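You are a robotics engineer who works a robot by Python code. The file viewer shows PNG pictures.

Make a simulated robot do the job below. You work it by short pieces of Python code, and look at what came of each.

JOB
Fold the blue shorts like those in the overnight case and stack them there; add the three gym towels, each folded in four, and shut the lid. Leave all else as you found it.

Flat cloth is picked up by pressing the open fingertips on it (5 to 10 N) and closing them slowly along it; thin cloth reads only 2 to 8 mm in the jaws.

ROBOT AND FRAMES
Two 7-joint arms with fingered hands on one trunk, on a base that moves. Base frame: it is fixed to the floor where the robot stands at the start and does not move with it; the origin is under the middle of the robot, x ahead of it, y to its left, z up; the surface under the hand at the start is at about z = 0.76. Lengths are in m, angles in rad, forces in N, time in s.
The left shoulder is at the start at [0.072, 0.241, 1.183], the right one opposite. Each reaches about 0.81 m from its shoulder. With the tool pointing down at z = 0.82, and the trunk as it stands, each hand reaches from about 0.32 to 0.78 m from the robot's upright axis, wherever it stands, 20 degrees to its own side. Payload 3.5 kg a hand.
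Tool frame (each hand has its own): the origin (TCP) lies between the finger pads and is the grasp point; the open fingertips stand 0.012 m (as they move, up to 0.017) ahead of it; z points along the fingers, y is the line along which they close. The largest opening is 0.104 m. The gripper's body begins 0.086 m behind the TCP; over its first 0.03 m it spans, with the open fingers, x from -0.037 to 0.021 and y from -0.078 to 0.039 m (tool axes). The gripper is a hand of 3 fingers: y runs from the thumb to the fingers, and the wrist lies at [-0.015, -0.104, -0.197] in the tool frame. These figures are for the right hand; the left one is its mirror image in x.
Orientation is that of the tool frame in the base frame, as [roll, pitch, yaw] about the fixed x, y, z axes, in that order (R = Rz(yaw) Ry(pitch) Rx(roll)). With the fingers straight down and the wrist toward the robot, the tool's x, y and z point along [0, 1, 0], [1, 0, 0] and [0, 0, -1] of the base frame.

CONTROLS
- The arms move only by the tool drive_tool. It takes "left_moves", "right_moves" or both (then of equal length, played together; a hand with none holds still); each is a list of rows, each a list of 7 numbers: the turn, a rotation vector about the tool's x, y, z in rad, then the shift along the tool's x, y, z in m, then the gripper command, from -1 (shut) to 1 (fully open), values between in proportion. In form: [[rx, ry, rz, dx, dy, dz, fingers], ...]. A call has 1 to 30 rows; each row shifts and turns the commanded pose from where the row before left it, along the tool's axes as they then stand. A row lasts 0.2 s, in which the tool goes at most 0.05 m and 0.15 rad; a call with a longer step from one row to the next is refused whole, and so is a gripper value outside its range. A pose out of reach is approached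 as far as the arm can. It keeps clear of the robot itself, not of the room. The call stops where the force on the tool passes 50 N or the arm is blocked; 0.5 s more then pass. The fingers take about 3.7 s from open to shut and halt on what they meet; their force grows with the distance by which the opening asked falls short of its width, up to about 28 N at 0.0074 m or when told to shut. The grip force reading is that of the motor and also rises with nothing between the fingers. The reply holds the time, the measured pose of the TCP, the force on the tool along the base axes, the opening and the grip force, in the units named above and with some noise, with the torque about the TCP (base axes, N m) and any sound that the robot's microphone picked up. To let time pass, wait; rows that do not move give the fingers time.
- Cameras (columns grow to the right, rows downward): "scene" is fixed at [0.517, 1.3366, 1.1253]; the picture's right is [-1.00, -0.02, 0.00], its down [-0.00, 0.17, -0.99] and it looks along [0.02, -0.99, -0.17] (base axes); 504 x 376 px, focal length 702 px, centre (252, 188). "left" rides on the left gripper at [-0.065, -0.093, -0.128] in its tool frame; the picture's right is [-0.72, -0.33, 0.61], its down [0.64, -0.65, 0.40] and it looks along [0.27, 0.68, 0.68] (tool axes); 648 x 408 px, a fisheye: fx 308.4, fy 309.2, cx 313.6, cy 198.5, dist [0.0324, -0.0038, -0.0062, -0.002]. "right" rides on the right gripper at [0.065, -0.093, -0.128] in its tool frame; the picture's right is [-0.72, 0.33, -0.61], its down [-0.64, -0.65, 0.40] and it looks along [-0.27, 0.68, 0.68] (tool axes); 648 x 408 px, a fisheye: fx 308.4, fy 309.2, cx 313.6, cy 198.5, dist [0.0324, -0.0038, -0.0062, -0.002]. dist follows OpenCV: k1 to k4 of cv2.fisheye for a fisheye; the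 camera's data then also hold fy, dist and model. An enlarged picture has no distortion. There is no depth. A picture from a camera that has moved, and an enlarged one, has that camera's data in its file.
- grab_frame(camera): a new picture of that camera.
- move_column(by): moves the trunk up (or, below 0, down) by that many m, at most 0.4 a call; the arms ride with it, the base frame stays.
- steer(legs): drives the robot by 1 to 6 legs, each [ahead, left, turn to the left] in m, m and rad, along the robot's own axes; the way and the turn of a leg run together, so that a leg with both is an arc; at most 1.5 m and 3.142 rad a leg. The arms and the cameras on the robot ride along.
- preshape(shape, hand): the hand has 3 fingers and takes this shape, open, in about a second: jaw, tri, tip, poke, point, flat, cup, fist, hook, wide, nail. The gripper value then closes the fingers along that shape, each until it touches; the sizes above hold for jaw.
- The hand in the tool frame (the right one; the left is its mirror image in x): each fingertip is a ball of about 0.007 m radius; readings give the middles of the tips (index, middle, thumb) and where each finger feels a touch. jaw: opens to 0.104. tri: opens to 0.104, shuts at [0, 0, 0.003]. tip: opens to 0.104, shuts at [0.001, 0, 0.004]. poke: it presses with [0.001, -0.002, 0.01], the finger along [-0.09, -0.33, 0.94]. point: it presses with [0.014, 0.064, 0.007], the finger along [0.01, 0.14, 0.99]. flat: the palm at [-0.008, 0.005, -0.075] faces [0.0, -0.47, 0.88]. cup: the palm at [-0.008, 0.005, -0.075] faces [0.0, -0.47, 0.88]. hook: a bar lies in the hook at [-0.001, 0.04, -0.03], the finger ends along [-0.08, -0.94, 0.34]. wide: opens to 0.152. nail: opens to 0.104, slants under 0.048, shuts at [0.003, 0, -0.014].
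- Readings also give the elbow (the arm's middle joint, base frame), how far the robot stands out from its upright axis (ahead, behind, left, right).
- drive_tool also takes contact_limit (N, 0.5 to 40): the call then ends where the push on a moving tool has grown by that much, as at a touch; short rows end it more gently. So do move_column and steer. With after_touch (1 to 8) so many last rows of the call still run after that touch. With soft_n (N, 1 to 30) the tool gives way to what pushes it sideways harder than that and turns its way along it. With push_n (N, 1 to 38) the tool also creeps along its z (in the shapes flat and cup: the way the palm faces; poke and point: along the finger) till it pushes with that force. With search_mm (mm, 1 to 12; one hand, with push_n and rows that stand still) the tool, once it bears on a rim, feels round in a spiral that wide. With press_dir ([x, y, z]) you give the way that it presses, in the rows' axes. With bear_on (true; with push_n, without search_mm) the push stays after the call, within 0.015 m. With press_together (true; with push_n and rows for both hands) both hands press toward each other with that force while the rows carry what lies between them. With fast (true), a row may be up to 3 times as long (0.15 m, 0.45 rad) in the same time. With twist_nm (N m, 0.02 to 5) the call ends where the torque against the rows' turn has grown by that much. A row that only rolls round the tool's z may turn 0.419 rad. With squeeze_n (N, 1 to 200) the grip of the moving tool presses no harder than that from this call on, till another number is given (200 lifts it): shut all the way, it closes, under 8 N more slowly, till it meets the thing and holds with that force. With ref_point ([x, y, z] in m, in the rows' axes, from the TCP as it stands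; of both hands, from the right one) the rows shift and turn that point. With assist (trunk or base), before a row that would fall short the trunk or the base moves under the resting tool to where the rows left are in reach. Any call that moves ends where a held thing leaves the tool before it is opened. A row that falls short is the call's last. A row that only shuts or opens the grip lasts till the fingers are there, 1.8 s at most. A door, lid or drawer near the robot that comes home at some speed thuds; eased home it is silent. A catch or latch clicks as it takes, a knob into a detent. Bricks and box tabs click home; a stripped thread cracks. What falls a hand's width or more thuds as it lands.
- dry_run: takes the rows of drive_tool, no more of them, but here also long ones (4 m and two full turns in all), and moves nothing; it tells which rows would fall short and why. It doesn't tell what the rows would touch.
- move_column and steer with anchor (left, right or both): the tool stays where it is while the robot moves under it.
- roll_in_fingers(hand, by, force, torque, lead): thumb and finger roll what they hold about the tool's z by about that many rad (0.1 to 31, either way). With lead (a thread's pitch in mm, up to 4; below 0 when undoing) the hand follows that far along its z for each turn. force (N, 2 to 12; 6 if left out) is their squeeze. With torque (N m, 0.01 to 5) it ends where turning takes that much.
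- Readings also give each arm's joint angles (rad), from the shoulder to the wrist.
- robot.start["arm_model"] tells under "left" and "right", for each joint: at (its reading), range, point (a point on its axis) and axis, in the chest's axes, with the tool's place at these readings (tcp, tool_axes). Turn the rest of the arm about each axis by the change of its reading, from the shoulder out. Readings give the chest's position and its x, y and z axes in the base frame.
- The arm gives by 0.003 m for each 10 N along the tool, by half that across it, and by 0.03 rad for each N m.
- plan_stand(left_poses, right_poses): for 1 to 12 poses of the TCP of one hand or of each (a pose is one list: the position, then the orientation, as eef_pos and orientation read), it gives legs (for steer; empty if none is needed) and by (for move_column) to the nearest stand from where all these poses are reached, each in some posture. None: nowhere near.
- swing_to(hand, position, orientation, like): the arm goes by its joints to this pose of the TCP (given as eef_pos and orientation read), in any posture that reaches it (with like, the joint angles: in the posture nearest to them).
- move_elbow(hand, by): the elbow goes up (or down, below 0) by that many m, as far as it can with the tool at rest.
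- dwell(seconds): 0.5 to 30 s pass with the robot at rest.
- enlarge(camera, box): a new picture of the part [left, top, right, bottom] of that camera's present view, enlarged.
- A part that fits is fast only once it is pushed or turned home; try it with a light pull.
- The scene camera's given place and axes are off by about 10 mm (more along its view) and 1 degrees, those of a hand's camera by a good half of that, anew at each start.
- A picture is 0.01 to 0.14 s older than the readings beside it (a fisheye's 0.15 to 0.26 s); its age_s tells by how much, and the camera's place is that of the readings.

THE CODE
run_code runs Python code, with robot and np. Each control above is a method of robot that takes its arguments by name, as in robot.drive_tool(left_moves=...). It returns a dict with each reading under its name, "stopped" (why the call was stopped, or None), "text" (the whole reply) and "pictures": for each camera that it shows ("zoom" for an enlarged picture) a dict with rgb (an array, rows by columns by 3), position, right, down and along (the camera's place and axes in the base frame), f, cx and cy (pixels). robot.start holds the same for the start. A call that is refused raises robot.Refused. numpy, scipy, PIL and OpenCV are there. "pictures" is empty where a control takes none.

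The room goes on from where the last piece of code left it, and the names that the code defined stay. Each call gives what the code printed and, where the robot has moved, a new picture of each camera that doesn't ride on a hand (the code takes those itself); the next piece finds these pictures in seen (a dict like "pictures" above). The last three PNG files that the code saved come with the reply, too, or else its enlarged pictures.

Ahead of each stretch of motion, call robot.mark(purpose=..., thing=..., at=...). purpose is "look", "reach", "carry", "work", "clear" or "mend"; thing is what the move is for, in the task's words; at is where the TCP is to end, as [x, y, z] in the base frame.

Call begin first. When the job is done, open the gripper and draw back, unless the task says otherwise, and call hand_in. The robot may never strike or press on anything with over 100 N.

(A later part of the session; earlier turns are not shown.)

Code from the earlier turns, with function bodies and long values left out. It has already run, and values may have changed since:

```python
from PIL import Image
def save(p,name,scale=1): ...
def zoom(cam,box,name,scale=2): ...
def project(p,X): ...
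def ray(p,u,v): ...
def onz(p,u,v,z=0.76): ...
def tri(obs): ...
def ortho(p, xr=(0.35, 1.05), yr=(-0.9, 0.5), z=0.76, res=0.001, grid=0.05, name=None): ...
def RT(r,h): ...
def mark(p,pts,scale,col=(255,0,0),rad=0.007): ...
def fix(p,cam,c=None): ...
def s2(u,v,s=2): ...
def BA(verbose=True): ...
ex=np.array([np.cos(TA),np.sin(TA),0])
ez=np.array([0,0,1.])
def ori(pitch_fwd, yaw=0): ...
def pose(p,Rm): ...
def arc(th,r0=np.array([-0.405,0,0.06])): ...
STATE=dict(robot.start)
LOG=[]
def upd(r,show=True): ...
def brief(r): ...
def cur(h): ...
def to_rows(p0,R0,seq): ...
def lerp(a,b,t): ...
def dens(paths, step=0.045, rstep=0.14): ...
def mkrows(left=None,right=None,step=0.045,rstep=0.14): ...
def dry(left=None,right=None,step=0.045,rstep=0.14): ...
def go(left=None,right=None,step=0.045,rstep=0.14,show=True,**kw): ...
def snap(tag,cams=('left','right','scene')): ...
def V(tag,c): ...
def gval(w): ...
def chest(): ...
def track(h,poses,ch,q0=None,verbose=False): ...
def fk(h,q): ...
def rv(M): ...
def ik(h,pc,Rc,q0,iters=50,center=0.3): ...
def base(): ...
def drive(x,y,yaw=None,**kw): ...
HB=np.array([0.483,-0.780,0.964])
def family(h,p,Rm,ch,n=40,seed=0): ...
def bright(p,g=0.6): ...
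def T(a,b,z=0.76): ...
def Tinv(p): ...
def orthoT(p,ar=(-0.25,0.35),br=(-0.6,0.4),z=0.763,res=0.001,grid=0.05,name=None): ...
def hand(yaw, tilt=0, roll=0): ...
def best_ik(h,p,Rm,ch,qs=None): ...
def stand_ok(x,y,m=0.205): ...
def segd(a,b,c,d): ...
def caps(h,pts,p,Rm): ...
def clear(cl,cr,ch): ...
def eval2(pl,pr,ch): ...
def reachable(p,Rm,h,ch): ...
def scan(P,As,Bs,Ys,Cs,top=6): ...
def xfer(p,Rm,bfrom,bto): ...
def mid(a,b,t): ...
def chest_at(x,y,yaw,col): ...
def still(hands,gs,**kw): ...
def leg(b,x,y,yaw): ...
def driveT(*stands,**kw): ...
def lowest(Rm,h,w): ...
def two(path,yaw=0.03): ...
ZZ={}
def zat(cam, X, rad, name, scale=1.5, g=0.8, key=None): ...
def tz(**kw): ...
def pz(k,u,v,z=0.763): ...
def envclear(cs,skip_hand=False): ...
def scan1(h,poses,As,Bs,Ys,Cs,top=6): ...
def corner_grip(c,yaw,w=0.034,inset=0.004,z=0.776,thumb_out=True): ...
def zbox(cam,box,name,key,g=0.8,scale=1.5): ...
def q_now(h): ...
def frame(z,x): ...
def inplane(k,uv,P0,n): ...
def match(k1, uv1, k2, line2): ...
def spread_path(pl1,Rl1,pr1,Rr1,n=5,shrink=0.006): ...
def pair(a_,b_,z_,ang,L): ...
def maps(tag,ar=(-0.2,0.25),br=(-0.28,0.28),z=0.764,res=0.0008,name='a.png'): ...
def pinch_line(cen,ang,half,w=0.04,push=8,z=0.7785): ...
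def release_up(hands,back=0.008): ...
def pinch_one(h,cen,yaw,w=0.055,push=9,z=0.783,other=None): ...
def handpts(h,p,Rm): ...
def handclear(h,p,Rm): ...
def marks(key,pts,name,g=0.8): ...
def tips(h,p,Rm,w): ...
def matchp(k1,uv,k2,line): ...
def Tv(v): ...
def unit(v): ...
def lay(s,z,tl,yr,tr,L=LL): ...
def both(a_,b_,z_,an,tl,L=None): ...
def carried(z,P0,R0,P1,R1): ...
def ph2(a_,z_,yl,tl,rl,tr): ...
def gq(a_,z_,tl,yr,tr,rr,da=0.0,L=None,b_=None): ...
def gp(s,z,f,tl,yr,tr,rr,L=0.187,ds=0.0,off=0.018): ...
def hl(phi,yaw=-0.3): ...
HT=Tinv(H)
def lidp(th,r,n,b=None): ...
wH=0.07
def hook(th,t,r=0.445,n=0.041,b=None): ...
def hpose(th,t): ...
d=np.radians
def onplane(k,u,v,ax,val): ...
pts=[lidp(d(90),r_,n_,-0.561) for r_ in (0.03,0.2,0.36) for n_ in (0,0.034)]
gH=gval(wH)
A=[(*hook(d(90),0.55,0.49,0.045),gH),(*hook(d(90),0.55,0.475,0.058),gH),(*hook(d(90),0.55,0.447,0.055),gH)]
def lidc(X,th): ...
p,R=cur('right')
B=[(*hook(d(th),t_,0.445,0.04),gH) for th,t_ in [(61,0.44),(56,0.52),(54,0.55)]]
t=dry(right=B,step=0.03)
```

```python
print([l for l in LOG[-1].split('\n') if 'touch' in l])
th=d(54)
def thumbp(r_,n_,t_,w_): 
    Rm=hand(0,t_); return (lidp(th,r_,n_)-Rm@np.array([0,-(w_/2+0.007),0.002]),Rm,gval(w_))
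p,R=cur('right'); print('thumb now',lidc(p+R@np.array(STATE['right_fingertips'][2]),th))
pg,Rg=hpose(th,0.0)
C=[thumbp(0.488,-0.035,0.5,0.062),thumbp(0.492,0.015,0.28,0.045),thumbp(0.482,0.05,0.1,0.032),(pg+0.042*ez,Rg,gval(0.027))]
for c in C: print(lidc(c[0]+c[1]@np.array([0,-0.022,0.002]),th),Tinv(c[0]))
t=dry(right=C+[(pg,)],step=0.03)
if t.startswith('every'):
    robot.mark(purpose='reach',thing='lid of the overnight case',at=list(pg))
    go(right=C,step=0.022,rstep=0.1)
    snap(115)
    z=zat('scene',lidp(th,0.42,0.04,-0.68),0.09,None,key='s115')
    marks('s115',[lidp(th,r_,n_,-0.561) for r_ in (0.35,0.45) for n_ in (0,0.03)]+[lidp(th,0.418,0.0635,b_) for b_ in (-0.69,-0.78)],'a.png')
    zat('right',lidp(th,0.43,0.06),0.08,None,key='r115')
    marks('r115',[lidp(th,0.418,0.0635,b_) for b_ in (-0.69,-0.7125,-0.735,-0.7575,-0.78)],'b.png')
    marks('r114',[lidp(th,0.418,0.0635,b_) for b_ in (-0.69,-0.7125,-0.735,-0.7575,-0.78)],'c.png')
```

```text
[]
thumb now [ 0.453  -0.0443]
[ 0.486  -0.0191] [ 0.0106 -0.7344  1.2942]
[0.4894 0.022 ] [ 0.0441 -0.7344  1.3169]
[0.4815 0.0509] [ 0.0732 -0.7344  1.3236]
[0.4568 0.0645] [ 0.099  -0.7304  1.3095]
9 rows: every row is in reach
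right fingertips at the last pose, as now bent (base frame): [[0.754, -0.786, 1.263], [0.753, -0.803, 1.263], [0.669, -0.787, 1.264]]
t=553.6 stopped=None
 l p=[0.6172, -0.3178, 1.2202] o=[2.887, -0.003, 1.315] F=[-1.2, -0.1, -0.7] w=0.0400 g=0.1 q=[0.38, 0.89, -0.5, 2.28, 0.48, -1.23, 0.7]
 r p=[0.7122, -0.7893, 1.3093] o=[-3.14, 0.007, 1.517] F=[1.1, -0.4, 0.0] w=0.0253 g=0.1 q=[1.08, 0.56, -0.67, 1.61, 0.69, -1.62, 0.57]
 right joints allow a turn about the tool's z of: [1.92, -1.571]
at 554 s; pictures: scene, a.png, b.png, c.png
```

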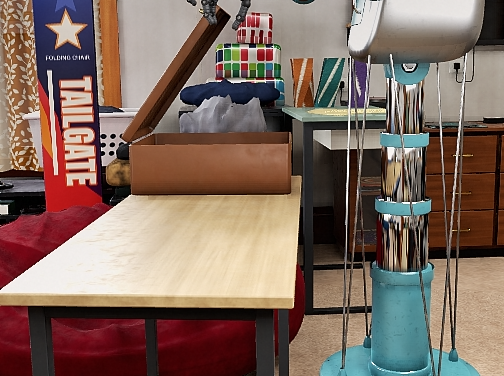

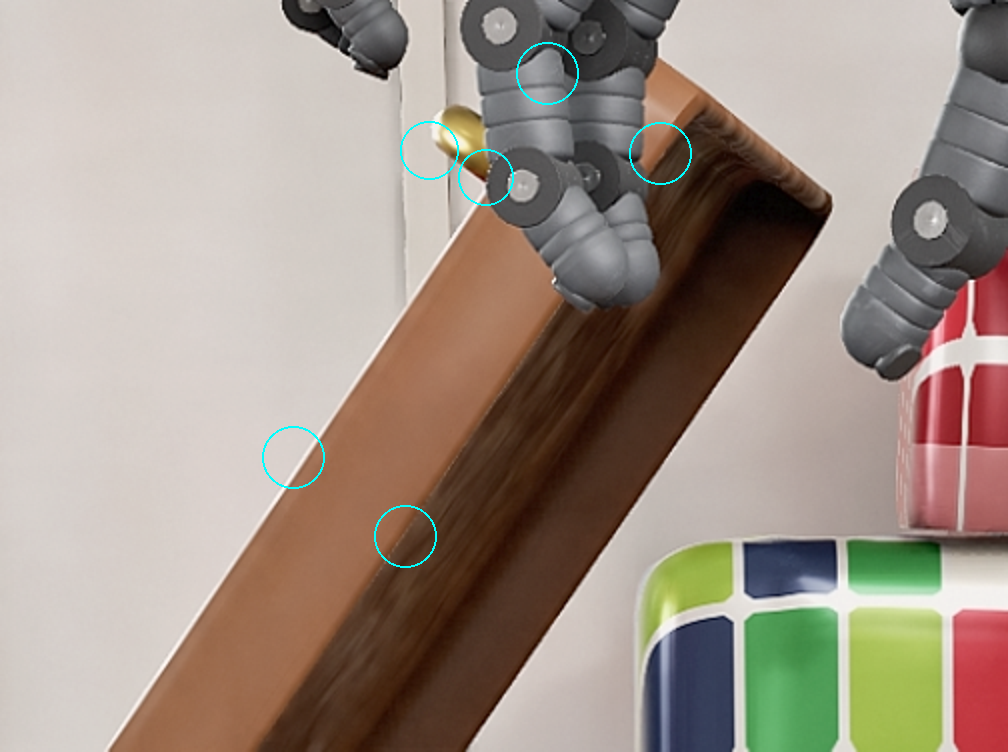

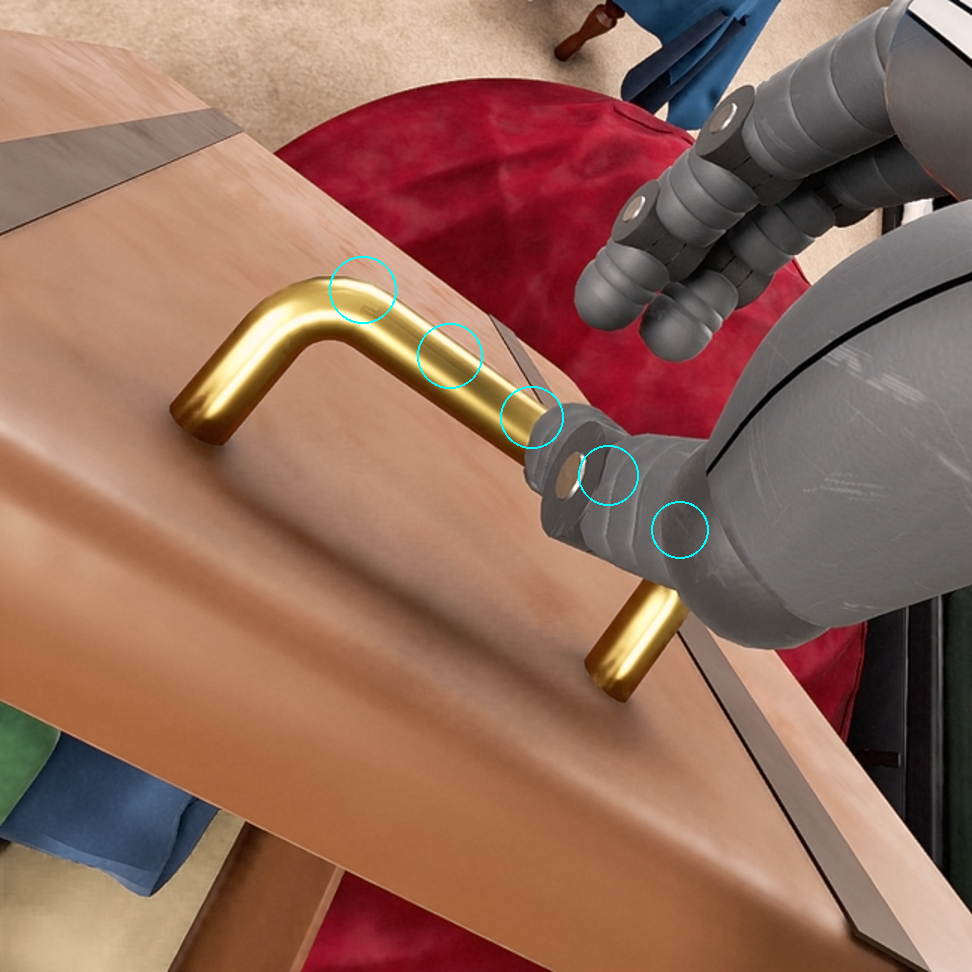

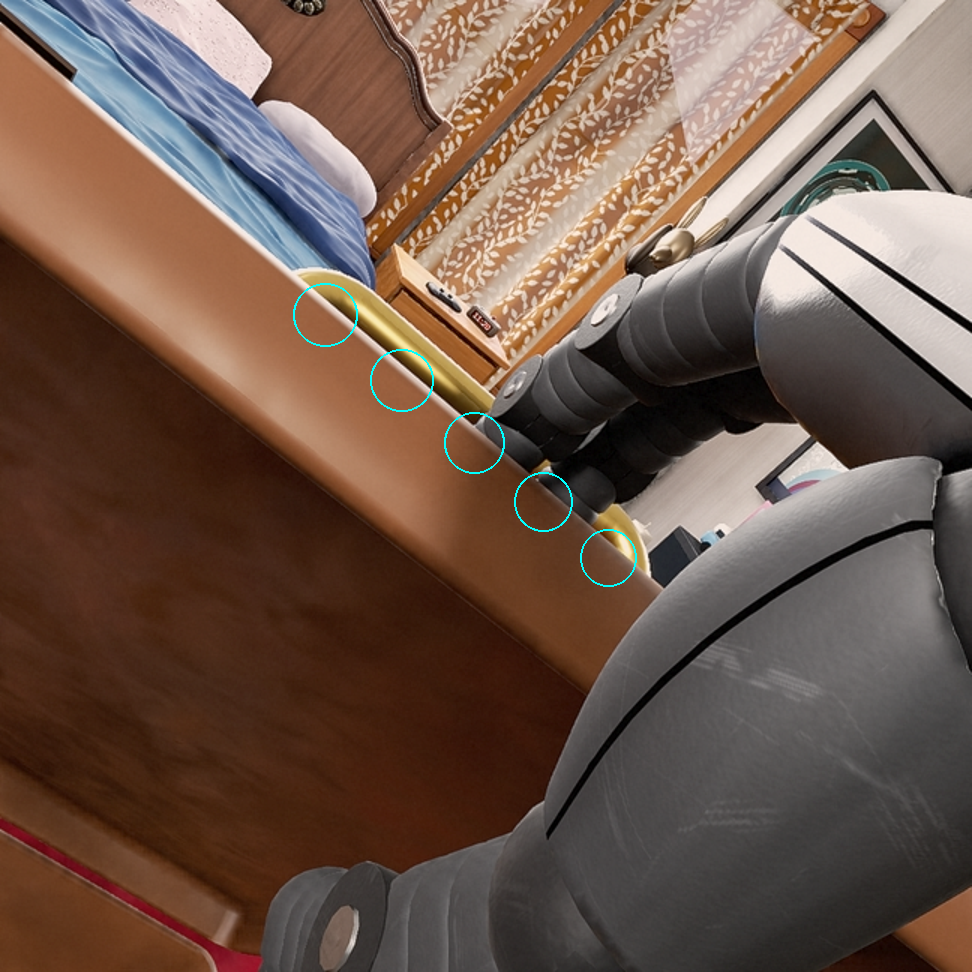

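```python
def rayT(k,u,v):
    z=ZZ[k]; uu,vv=s2(u,v,z['sc']); dd=z['along']+z['right']*(uu-z['cx'])/z['f']+z['down']*(vv-z['cy'])/z['f']
    return Tinv(z['position']),Tinv(z['position']+dd)-Tinv(z['position'])
(P1,D1),(P2,D2)=rayT('r115',450,373),rayT('r114',420,356)
s=np.linalg.solve(np.array([D1[[0,2]],-D2[[0,2]]]).T,(P2-P1)[[0,2]])
Xb=P1+s[0]*D1; print('bar',Xb,P2+s[1]*D2,lidc(T(*Xb),th),'radius',np.hypot(*(Xb-HT)[[0,2]]))
print('closed bar',Tinv(HB),'radius',np.hypot(*(Tinv(HB)-HT)[[0,2]]))
for i in (2,3,4,5,6):
    q=Tinv(np.array(eval([l for l in LOG[i].split('\n') if l.startswith('right_eef_pos')][0].split(':')[1]))); print(i,q,np.hypot(q[0]-HT[0],q[2]+0.008-HT[2]))
```

```text
bar [ 0.0917 -0.7115  1.2842] [ 0.0917 -0.7101  1.2842] [0.4294 0.0627] radius 0.4339254432189048
closed bar [-0.1307 -0.7346  0.964 ] radius 0.42879602323935867
2 [-0.1306 -0.7298  0.9568] 0.42890152532273884
3 [-0.0833 -0.7303  1.0951] 0.42793285602369907
4 [ 0.1034 -0.7308  1.2718] 0.4246344966532117
5 [ 0.2813 -0.7305  1.3161] 0.4242701151341462
6 [ 0.3557 -0.7307  1.3123] 0.4248964297539253
at 554 s; pictures: none, as the robot has not moved
```

```python
def barp(phi,rad): return T(HT[0]-rad*np.cos(phi),-0.7305,HT[2]+rad*np.sin(phi))
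ph1=np.arctan2(Xb[2]-HT[2],HT[0]-Xb[0]); ph0=np.arctan2(0.064,0.424)
pg=barp(ph1,0.433)-0.005*ez; Rg=hand(0,0)
print(Tinv(pg),np.degrees([ph1,ph0]))
arcW=[(barp(ph,np.interp(ph,[ph0,ph1],[0.429,0.433]))-0.005*ez,hand(0,0),-1) for ph in np.linspace(ph1,ph0+d(3),14)[1:]]
t=dry(right=[(pg,Rg,gval(0.027))]+arcW+[(T(-0.1307,-0.7305,0.941),)],step=0.04)
if t.startswith('every'):
    robot.mark(purpose='reach',thing='lid of the overnight case',at=list(pg))
    go(right=[(pg+0.022*ez+0.002*ex,Rg,gval(0.027)),(pg+0.001*ex,)],step=0.012,show=False)
    r=still(['right'],[-1,-1],squeeze_n=12)
    print([l for l in LOG[-1].split('\n') if 'touch' in l or 'right_fingertips' in l])
    zat('right',pg,0.06,'b.png',key='r116')
```

```text
[ 0.0921 -0.7305  1.2784] [62.3136  8.5836]
16 rows: every row is in reach
right fingertips at the last pose, as now bent (base frame): [[0.501, -0.769, 0.938], [0.503, -0.787, 0.937], [0.467, -0.773, 0.939]]
t=556.8 stopped=None
 l p=[0.6172, -0.3179, 1.2202] o=[2.887, -0.003, 1.315] F=[-0.9, -0.5, -0.7] w=0.0400 g=0.1 q=[0.38, 0.89, -0.5, 2.28, 0.48, -1.23, 0.7]
 r p=[0.7065, -0.7889, 1.2772] o=[-3.14, -0.002, 1.51] F=[0.1, 1.5, 0.6] w=0.0066 g=12.6 q=[0.99, 0.58, -0.67, 1.64, 0.66, -1.57, 0.6]
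 right_touch: [[0.0054, 0.0041, 0.0009], [-0.0108, 0.0038, 0.0008], [0.0, -0.0054, -0.0003]] | right joints allow a turn about the tool's z of: [1.92, -1.745]
['right_fingertips: [[0.0046, 0.0087, 0.002], [-0.0113, 0.0074, 0.0037], [-0.0007, -0.0114, 0.0026]]', 'right_touch: [[0.0054, 0.0041, 0.0009], [-0.0108, 0.0038, 0.0008], [0.0, -0.0054, -0.0003]]']
at 557 s; pictures: scene, b.png
```

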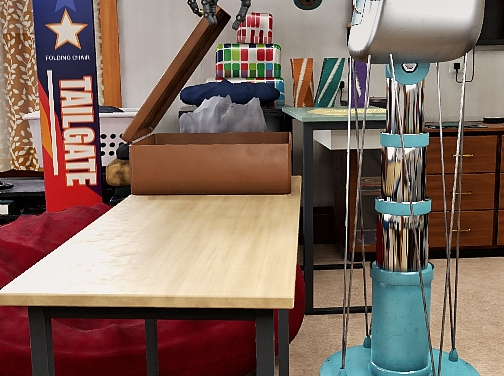

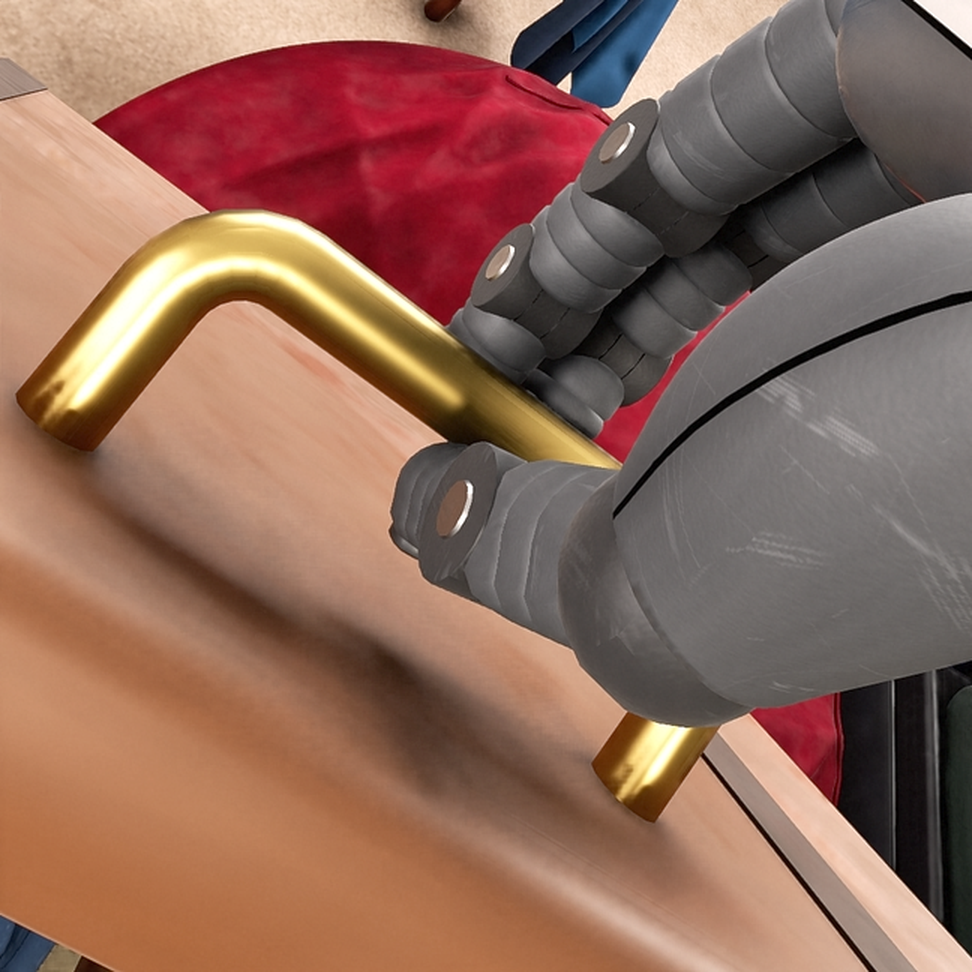

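```python
p,R=cur('right'); q=Tinv(p); ph1=np.arctan2(q[2]+0.0025-HT[2],HT[0]-q[0])
phs=list(np.radians([60.5,57.5,54,50,46,42,38,34,30,26,22.5,19,16,13.5,11.8,10.6]))
arcW=[(barp(ph,0.429)-0.003*ez,hand(0,0),-1) for ph in phs]
robot.mark(purpose='work',thing='lid of the overnight case',at=list(barp(ph0,0.429)-0.003*ez))
r=go(right=arcW,step=0.04)
print([l for l in LOG[-1].split('\n') if 'touch' in l or 'sound' in l or 'hear' in l])
if not r['stopped'] and np.linalg.norm(np.array(STATE['right_ft_force']))<15:
    r=go(right=[(barp(ph0,0.429)-0.003*ez,),(barp(ph0,0.429)-0.009*ez,)],step=0.003,contact_limit=6)
    print(LOG[-1])
z=zat('scene',T(0.05,-0.56,0.9),0.19,'a.png',key='s117')
zat('scene',T(-0.12,-0.6,0.92),0.07,'b.png',key='s117b')
zat('left',T(0.0,-0.6,0.9),0.25,'c.png',key='l117')
```

```text
t=560.5 stopped=None
 l p=[0.6177, -0.3183, 1.22] o=[2.887, -0.003, 1.315] F=[-1.1, 0.1, -1.0] w=0.0400 g=0.1 q=[0.38, 0.89, -0.5, 2.28, 0.48, -1.23, 0.7]
 r p=[0.488, -0.7768, 0.9778] o=[3.14, -0.004, 1.508] F=[4.3, -1.9, 0.2] w=0.0020 g=11.8 q=[0.06, 0.81, -0.82, 1.96, -0.01, -1.0, 1.09]
 right_touch: [[0.005, 0.0059, -0.0046], -, -] | right joints allow a turn about the tool's z of: [1.92, -0.873]
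['right_touch: [[0.005, 0.0059, -0.0046], -, -]']
t=562.4 stopped=None
 l p=[0.6177, -0.3182, 1.22] o=[2.887, -0.003, 1.315] F=[-1.1, 0.1, -1.0] w=0.0400 g=0.0 q=[0.38, 0.89, -0.5, 2.28, 0.48, -1.23, 0.7]
 r p=[0.4839, -0.7764, 0.9555] o=[3.138, -0.004, 1.506] F=[6.5, -1.6, -0.2] w=0.0011 g=12.0 q=[0.03, 0.78, -0.83, 1.89, -0.06, -0.94, 1.1]
 right_touch: [[0.0046, 0.006, -0.0038], -, -] | right joints allow a turn about the tool's z of: [2.094, -0.873]
t: 562.4
left_eef_pos: [0.6177, -0.3182, 1.22]
left_orientation: [2.887, -0.003, 1.315]
left_ft_force: [-1.1, 0.1, -1.0]
left_torque: [-0.02, -0.22, 0.02]
left_gripper_width: 0.04
left_grasp_force: 0.0
left_shape: jaw
left_fingertips: [[-0.0061, 0.0273, 0.004], [0.0116, 0.0265, 0.005], [0.0, -0.0267, 0.003]]
left_joint angles: [0.377, 0.892, -0.496, 2.281, 0.478, -1.232, 0.698]
left_elbow: [0.303, -0.062, 1.298]
right_eef_pos: [0.4839, -0.7764, 0.9555]
right_orientation: [3.138, -0.004, 1.506]
right_ft_force: [6.5, -1.6, -0.2]
right_torque: [0.01, 0.17, -0.03]
right_gripper_width: 0.0011
right_grasp_force: 12.0
right_shape: jaw
right_fingertips: [[0.0065, 0.0069, 0.0033], [-0.0102, 0.0032, 0.0029], [-0.0001, -0.0029, 0.0015]]
right_touch: [[0.0046, 0.006, -0.0038], -, -]
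right_joint angles: [0.033, 0.775, -0.826, 1.89, -0.056, -0.939, 1.103]
right_elbow: [0.179, -0.959, 1.246]
right joints allow a turn about the tool's z of: [2.094, -0.873]
trunk travel left (down, up): [-0.569, 0.185]
robot x, y, heading: [0.1557, -0.52, -0.06]
stands out: [0.5, 0.24, 0.54, 0.51]
chest position: [0.161, -0.5212, 1.4757]
chest axes: [[0.9982, -0.0597, -0.0095], [0.0598, 0.9982, 0.0002], [0.0095, -0.0007, 1.0]]
at 562 s; pictures: scene, a.png, b.png, c.png
```

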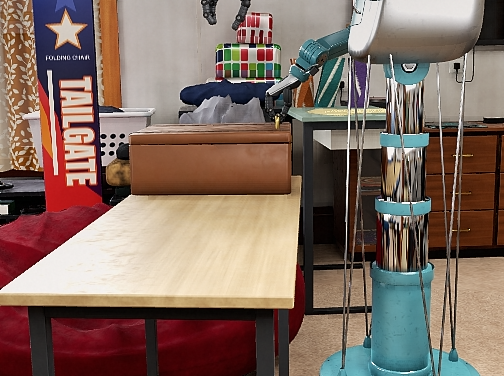

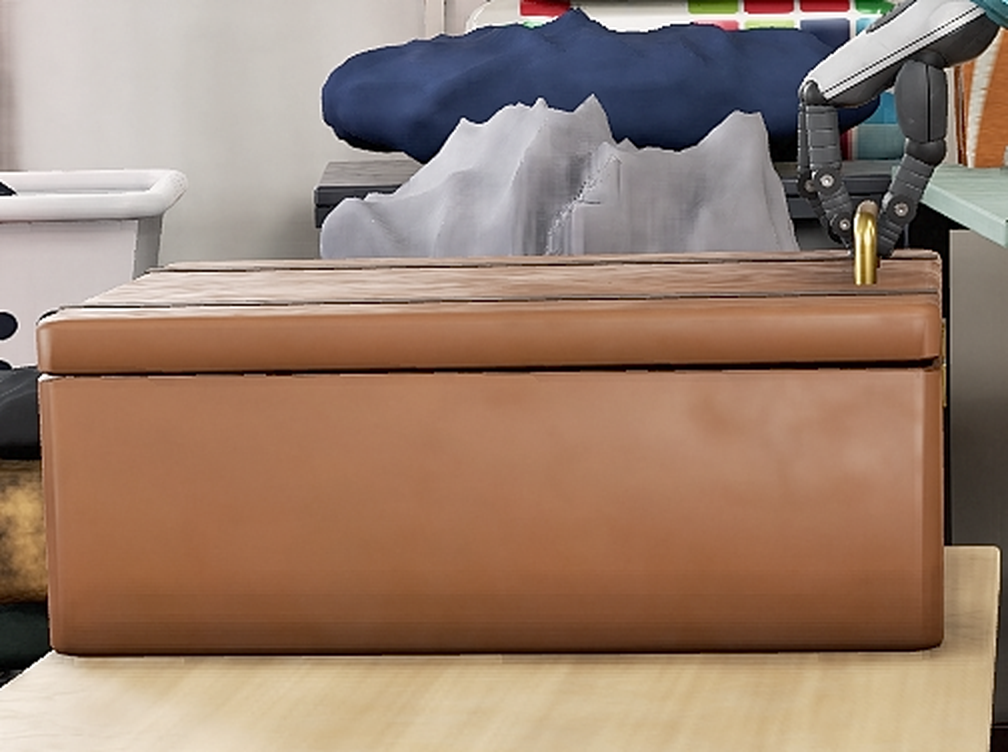

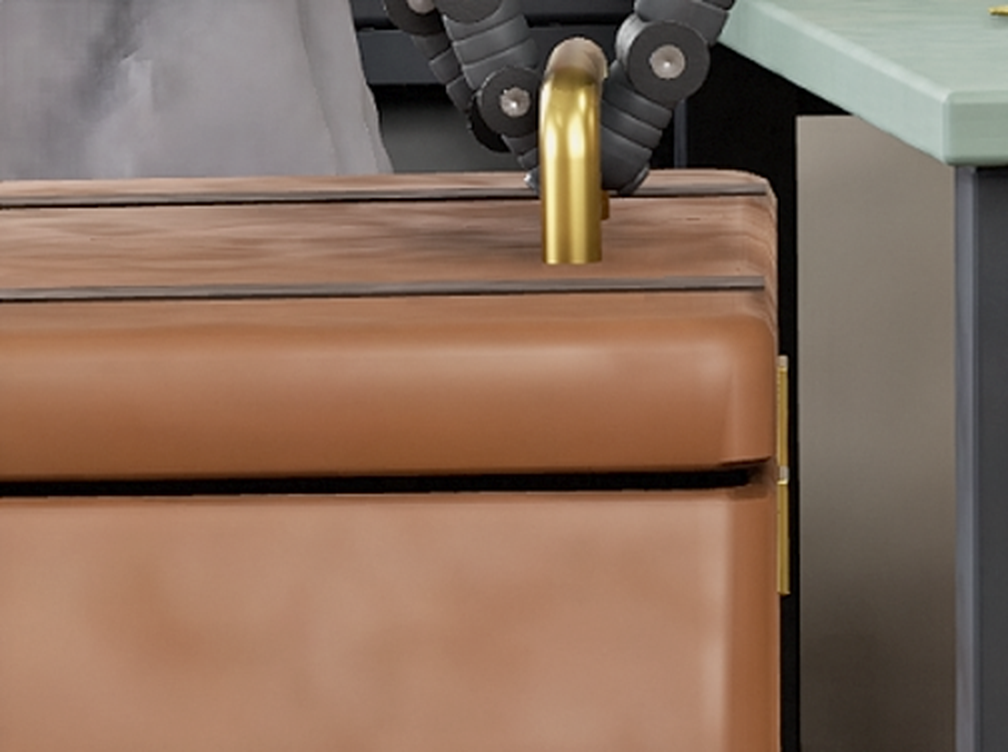

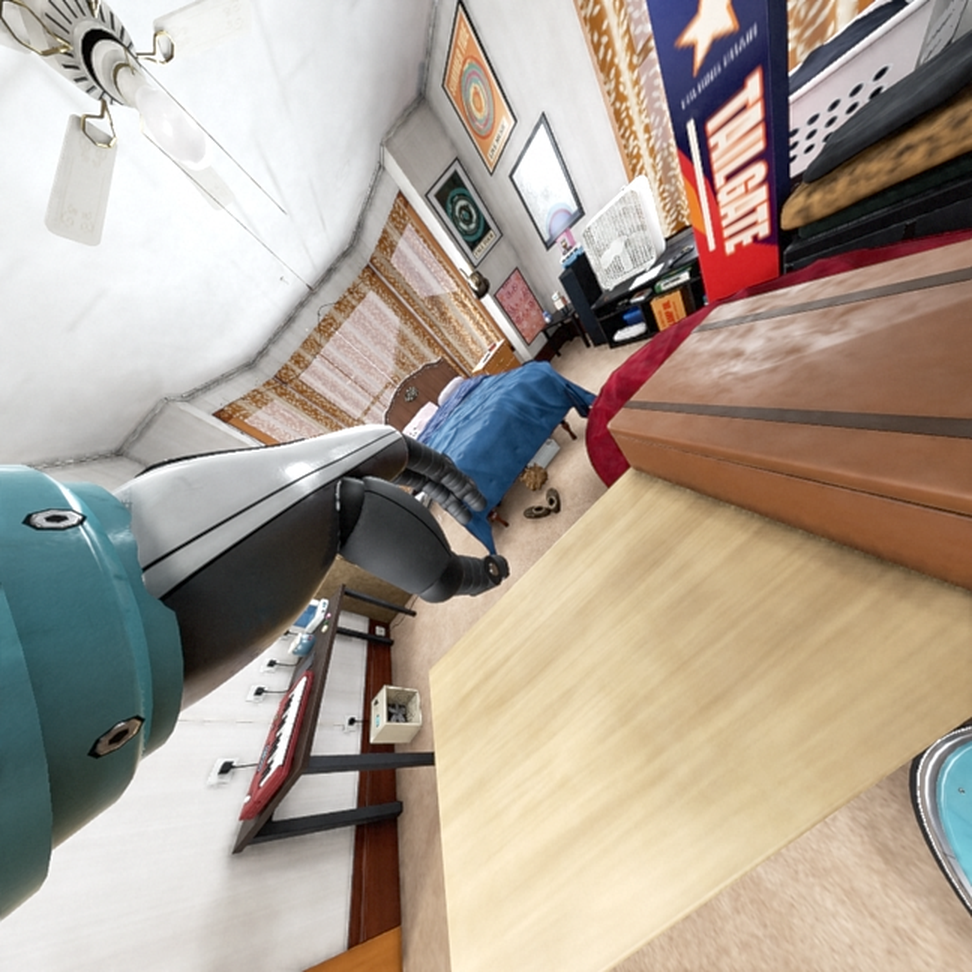

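```python
p,R=cur('right')
robot.mark(purpose='work',thing='lid of the overnight case',at=list(p-0.012*ez+0.002*ex))
r=go(right=[(p-0.005*ez+0.002*ex,),(p-0.02*ez+0.002*ex,)],step=0.0025,contact_limit=8)
print([l for l in LOG[-1].split('\n') if not l.startswith('left')][:8])
z=zat('scene',T(0.05,-0.56,0.9),0.19,'a.png',key='s118')
zat('scene',T(-0.12,-0.6,0.92),0.07,'b.png',key='s118b')
```

```text
t=564.4 stopped=stopped in row 6 (right hand): the held thing left the tool; the commanded pose is now the measured one
 l p=[0.6173, -0.3182, 1.2201] o=[2.887, -0.003, 1.315] F=[-1.2, -0.3, -0.8] w=0.0400 g=0.0 q=[0.38, 0.89, -0.5, 2.28, 0.48, -1.23, 0.7]
 r p=[0.4854, -0.7747, 0.9458] o=[3.138, -0.003, 1.508] F=[1.9, -1.3, 0.7] w=0.0000 g=12.2 q=[0.04, 0.75, -0.83, 1.85, -0.07, -0.91, 1.1]
 right_touch: [[0.0071, 0.0076, -0.0173], -, -] | right joints allow a turn about the tool's z of: [2.269, -0.873] | stopped in row 6 (right hand): the held thing left the tool; the commanded pose is now the measured one
['t: 564.4', 'right_eef_pos: [0.4854, -0.7747, 0.9458]', 'right_orientation: [3.138, -0.003, 1.508]', 'right_ft_force: [1.9, -1.3, 0.7]', 'right_torque: [0.05, 0.09, 0.0]', 'right_gripper_width: 0.0', 'right_grasp_force: 12.2', 'right_shape: jaw']
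at 564 s; pictures: scene, a.png, b.png
```

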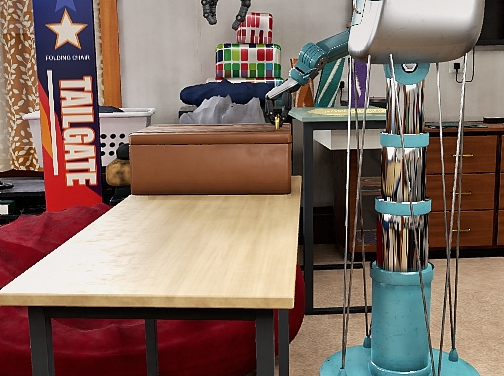

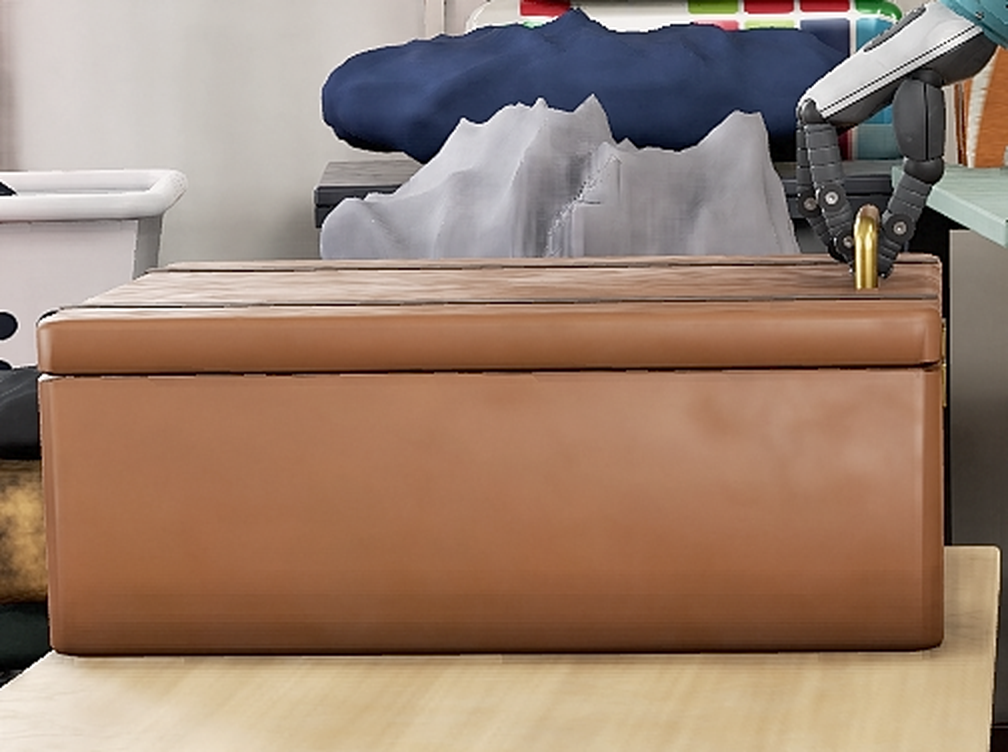

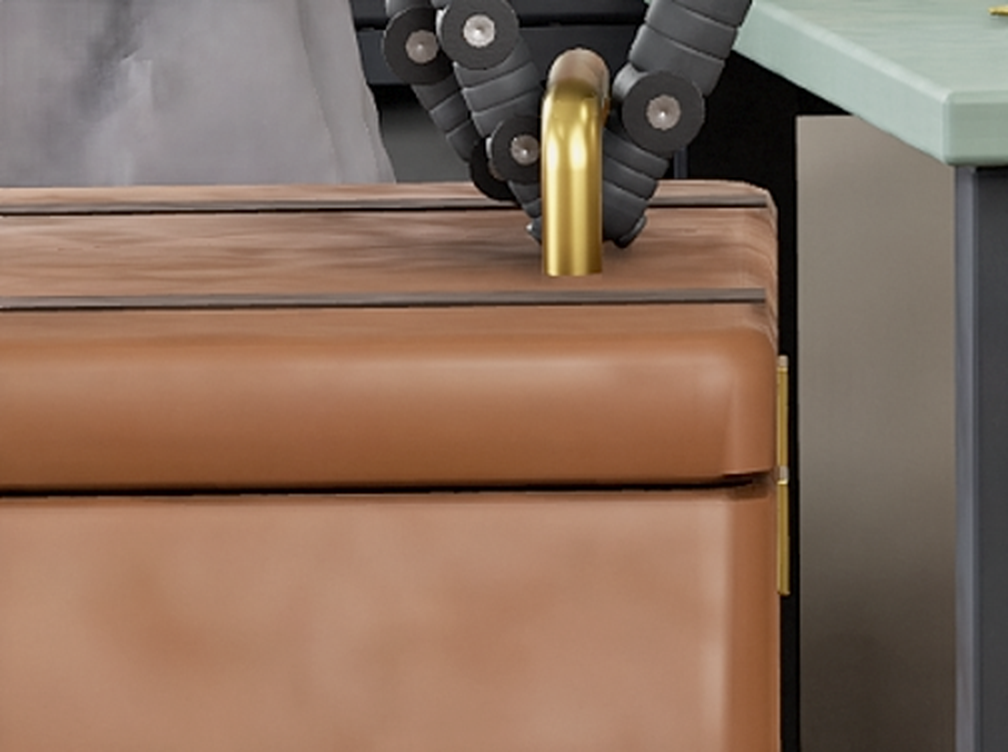

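```python
p,R=cur('right')
r=go(right=[(p-0.012*ez,)],step=0.002,contact_limit=8)
print([l for l in LOG[-1].split('\n') if not l.startswith('left')][:12])
zat('scene',T(-0.12,-0.6,0.92),0.07,'b.png',key='s119b')
s0=robot.start['pictures']['scene']['rgb']; s1=robot.grab_frame(camera='scene')['pictures']['scene']['rgb']
cr=lambda s:np.array(Image.fromarray(s[105:205,115:305]).resize((1140,600),Image.BICUBIC))
Image.fromarray(np.vstack([cr(s0),cr(s1)])).save('a.png')
```

```text
t=565.6 stopped=stopped in row 3 (right hand): the force on the tool changed by as much as was asked; the commanded pose now lies on the row's line, as far along as the tool got
 l p=[0.617, -0.3178, 1.2202] o=[2.887, -0.003, 1.315] F=[-1.4, 0.2, -0.7] w=0.0400 g=0.2 q=[0.38, 0.89, -0.5, 2.28, 0.48, -1.23, 0.7]
 r p=[0.486, -0.7732, 0.9455] o=[3.133, -0.009, 1.51] F=[0.9, -0.6, 3.4] w=0.0000 g=12.1 q=[0.03, 0.75, -0.83, 1.84, -0.08, -0.9, 1.1]
 right_touch: [[0.007, 0.0082, -0.0183], -, -] | right joints allow a turn about the tool's z of: [2.094, -0.873] | stopped in row 3 (right hand): the force on the tool changed by as much as was asked; the commanded pose now lies on the row's line, as far along as the tool got
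['t: 565.6', 'right_eef_pos: [0.486, -0.7732, 0.9455]', 'right_orientation: [3.133, -0.009, 1.51]', 'right_ft_force: [0.9, -0.6, 3.4]', 'right_torque: [0.22, 0.08, 0.11]', 'right_gripper_width: 0.0', 'right_grasp_force: 12.1', 'right_shape: jaw', 'right_fingertips: [[0.0063, 0.0035, 0.0031], [-0.0106, 0.0013, 0.0039], [-0.0012, -0.0039, 0.0007]]', 'right_touch: [[0.007, 0.0082, -0.0183], -, -]', 'right_joint angles: [0.031, 0.749, -0.826, 1.843, -0.075, -0.901, 1.103]', 'right_elbow: [0.179, -0.953, 1.241]']
at 566 s; pictures: scene, b.png, a.png
```

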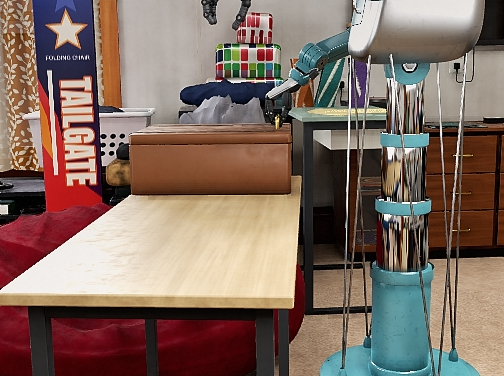

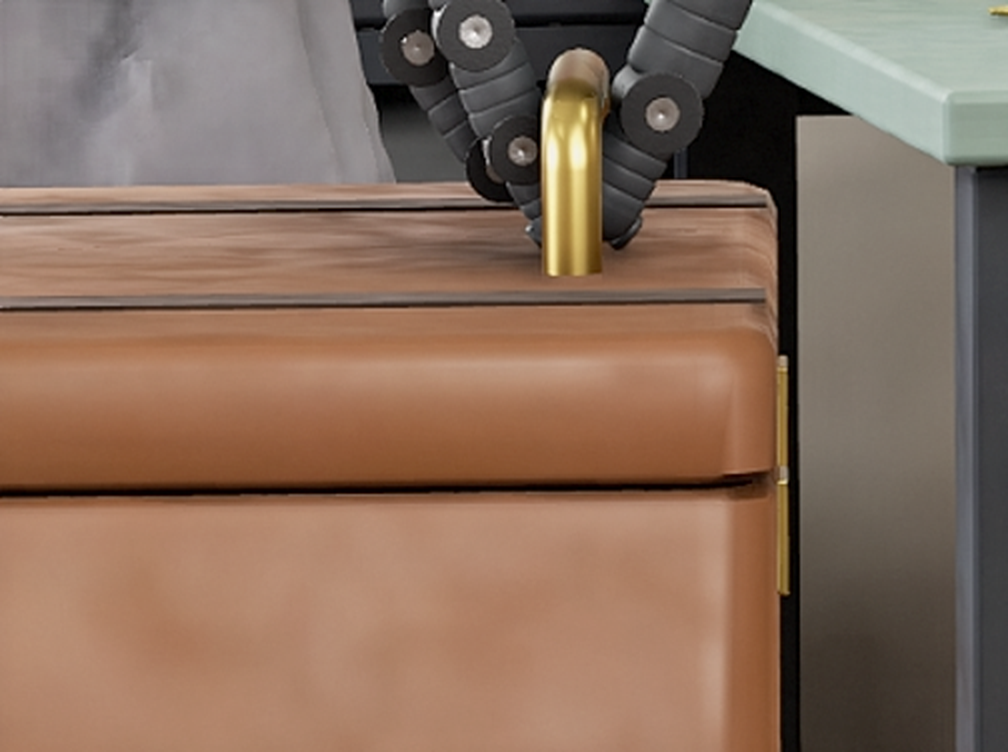

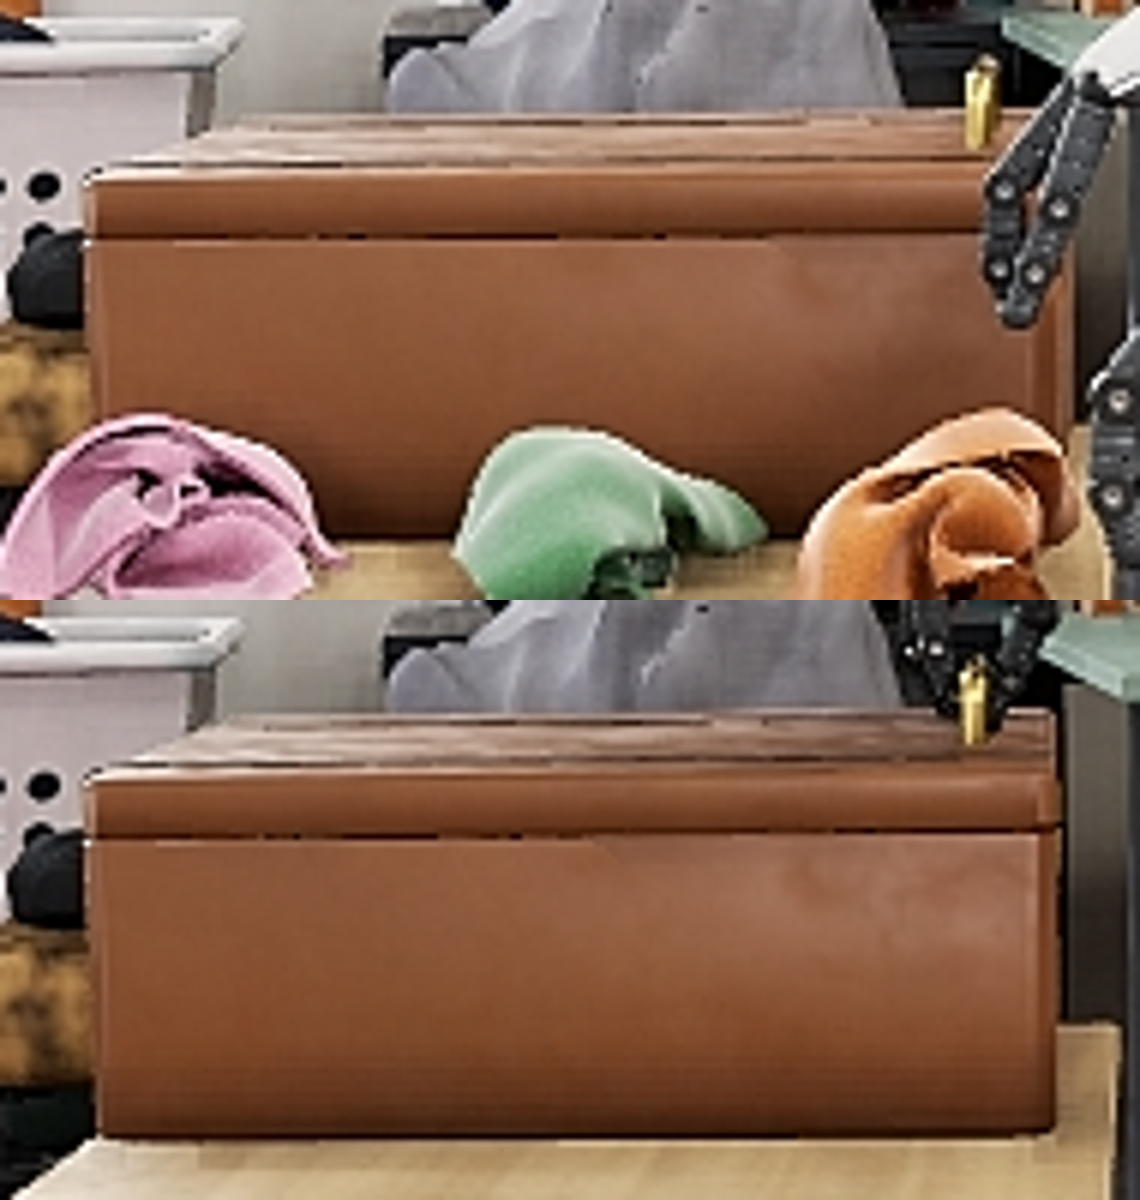

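```python
p,R=cur('right')
pe=T(-0.15,-0.74,1.13)
robot.mark(purpose='clear',thing='lid of the overnight case',at=list(pe))
E=[(p+0.003*ez,None,gval(0.012)),(p+0.005*ez,None,gval(0.022)),(p+0.006*ez,None,gval(0.032)),(p+0.008*ez,None,gval(0.038)),(p+0.02*ez,None,gval(0.044)),(p+0.05*ez,None,gval(0.055)),(pe,hand(0,0),1.0)]
t=dry(right=E,step=0.03)
if t.startswith('every'):
    go(right=E,step=0.03)
    snap(120)
    zat('scene',T(0.05,-0.56,0.9),0.19,'a.png',key='s120')
    save(bright(V(120,'right'),0.8),'b.png',2)
    zat('scene',T(-0.12,-0.6,0.92),0.07,'c.png',key='s120b')
```

```text
11 rows: every row is in reach
right fingertips at the last pose, as now bent (base frame): [[0.468, -0.779, 1.125], [0.465, -0.796, 1.125], [0.459, -0.786, 1.127]]
t=568.3 stopped=None
 l p=[0.6173, -0.3182, 1.22] o=[2.887, -0.003, 1.315] F=[-0.8, -0.1, -0.7] w=0.0400 g=0.2 q=[0.38, 0.89, -0.5, 2.28, 0.48, -1.23, 0.7]
 r p=[0.4636, -0.7847, 1.1295] o=[-3.14, 0.002, 1.51] F=[0.4, -0.6, -0.9] w=0.0856 g=0.0 q=[0.11, 1.04, -0.65, 2.47, 0.29, -1.38, 1.09]
 right joints allow a turn about the tool's z of: [0.698, -4.363]
at 568 s; pictures: scene, a.png, b.png, c.png
```

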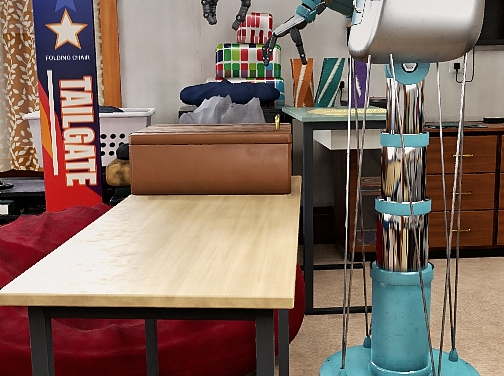

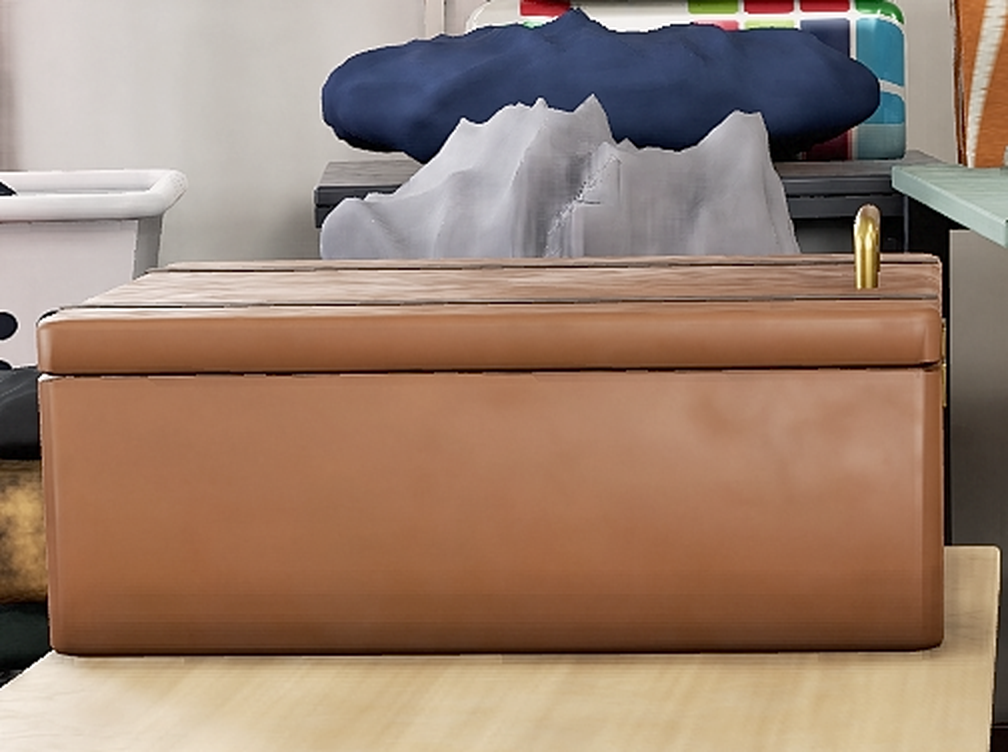

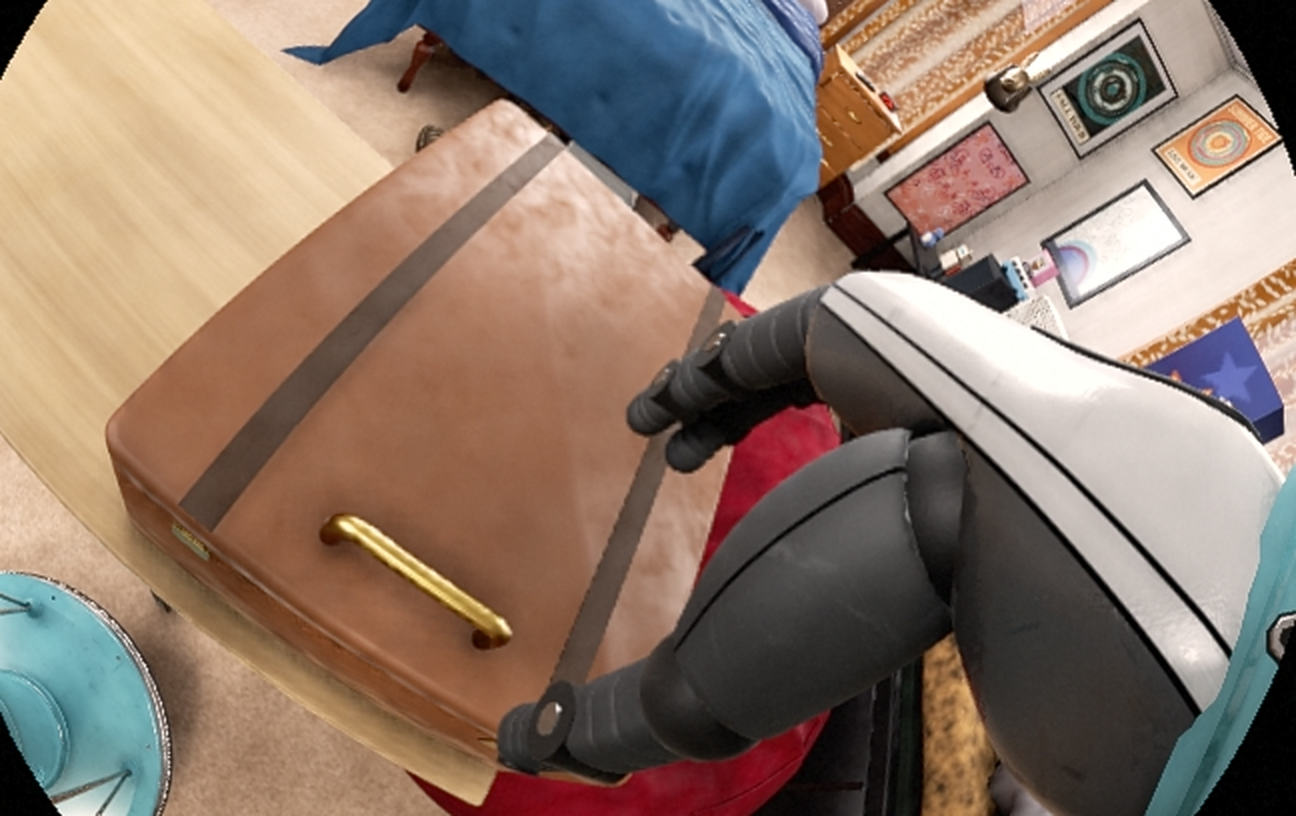

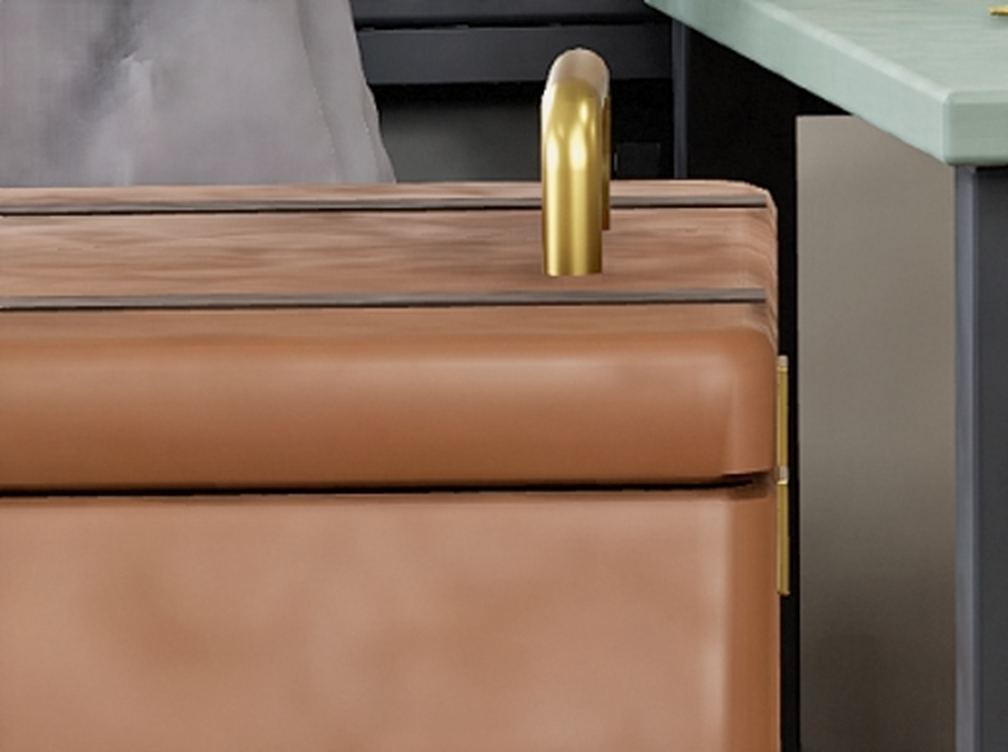

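```python
s1=robot.grab_frame(camera='scene')['pictures']['scene']['rgb']
Image.fromarray(np.hstack([s0,s1])).resize((2016,752),Image.BICUBIC).save('a.png')
```

```text
at 568 s; pictures: none, as the robot has not moved
```

View /tmp/none.png

```text
The path /tmp/none.png does not exist. Please provide a valid path.
```

```python
import os
Image.fromarray(np.hstack([s0,s1])).resize((1612,602),Image.BICUBIC).save('cmp.png'); print(os.path.abspath('cmp.png'))
```

```text
/workdir/runs/start0/cmp.png
at 568 s; pictures: cmp.png
```

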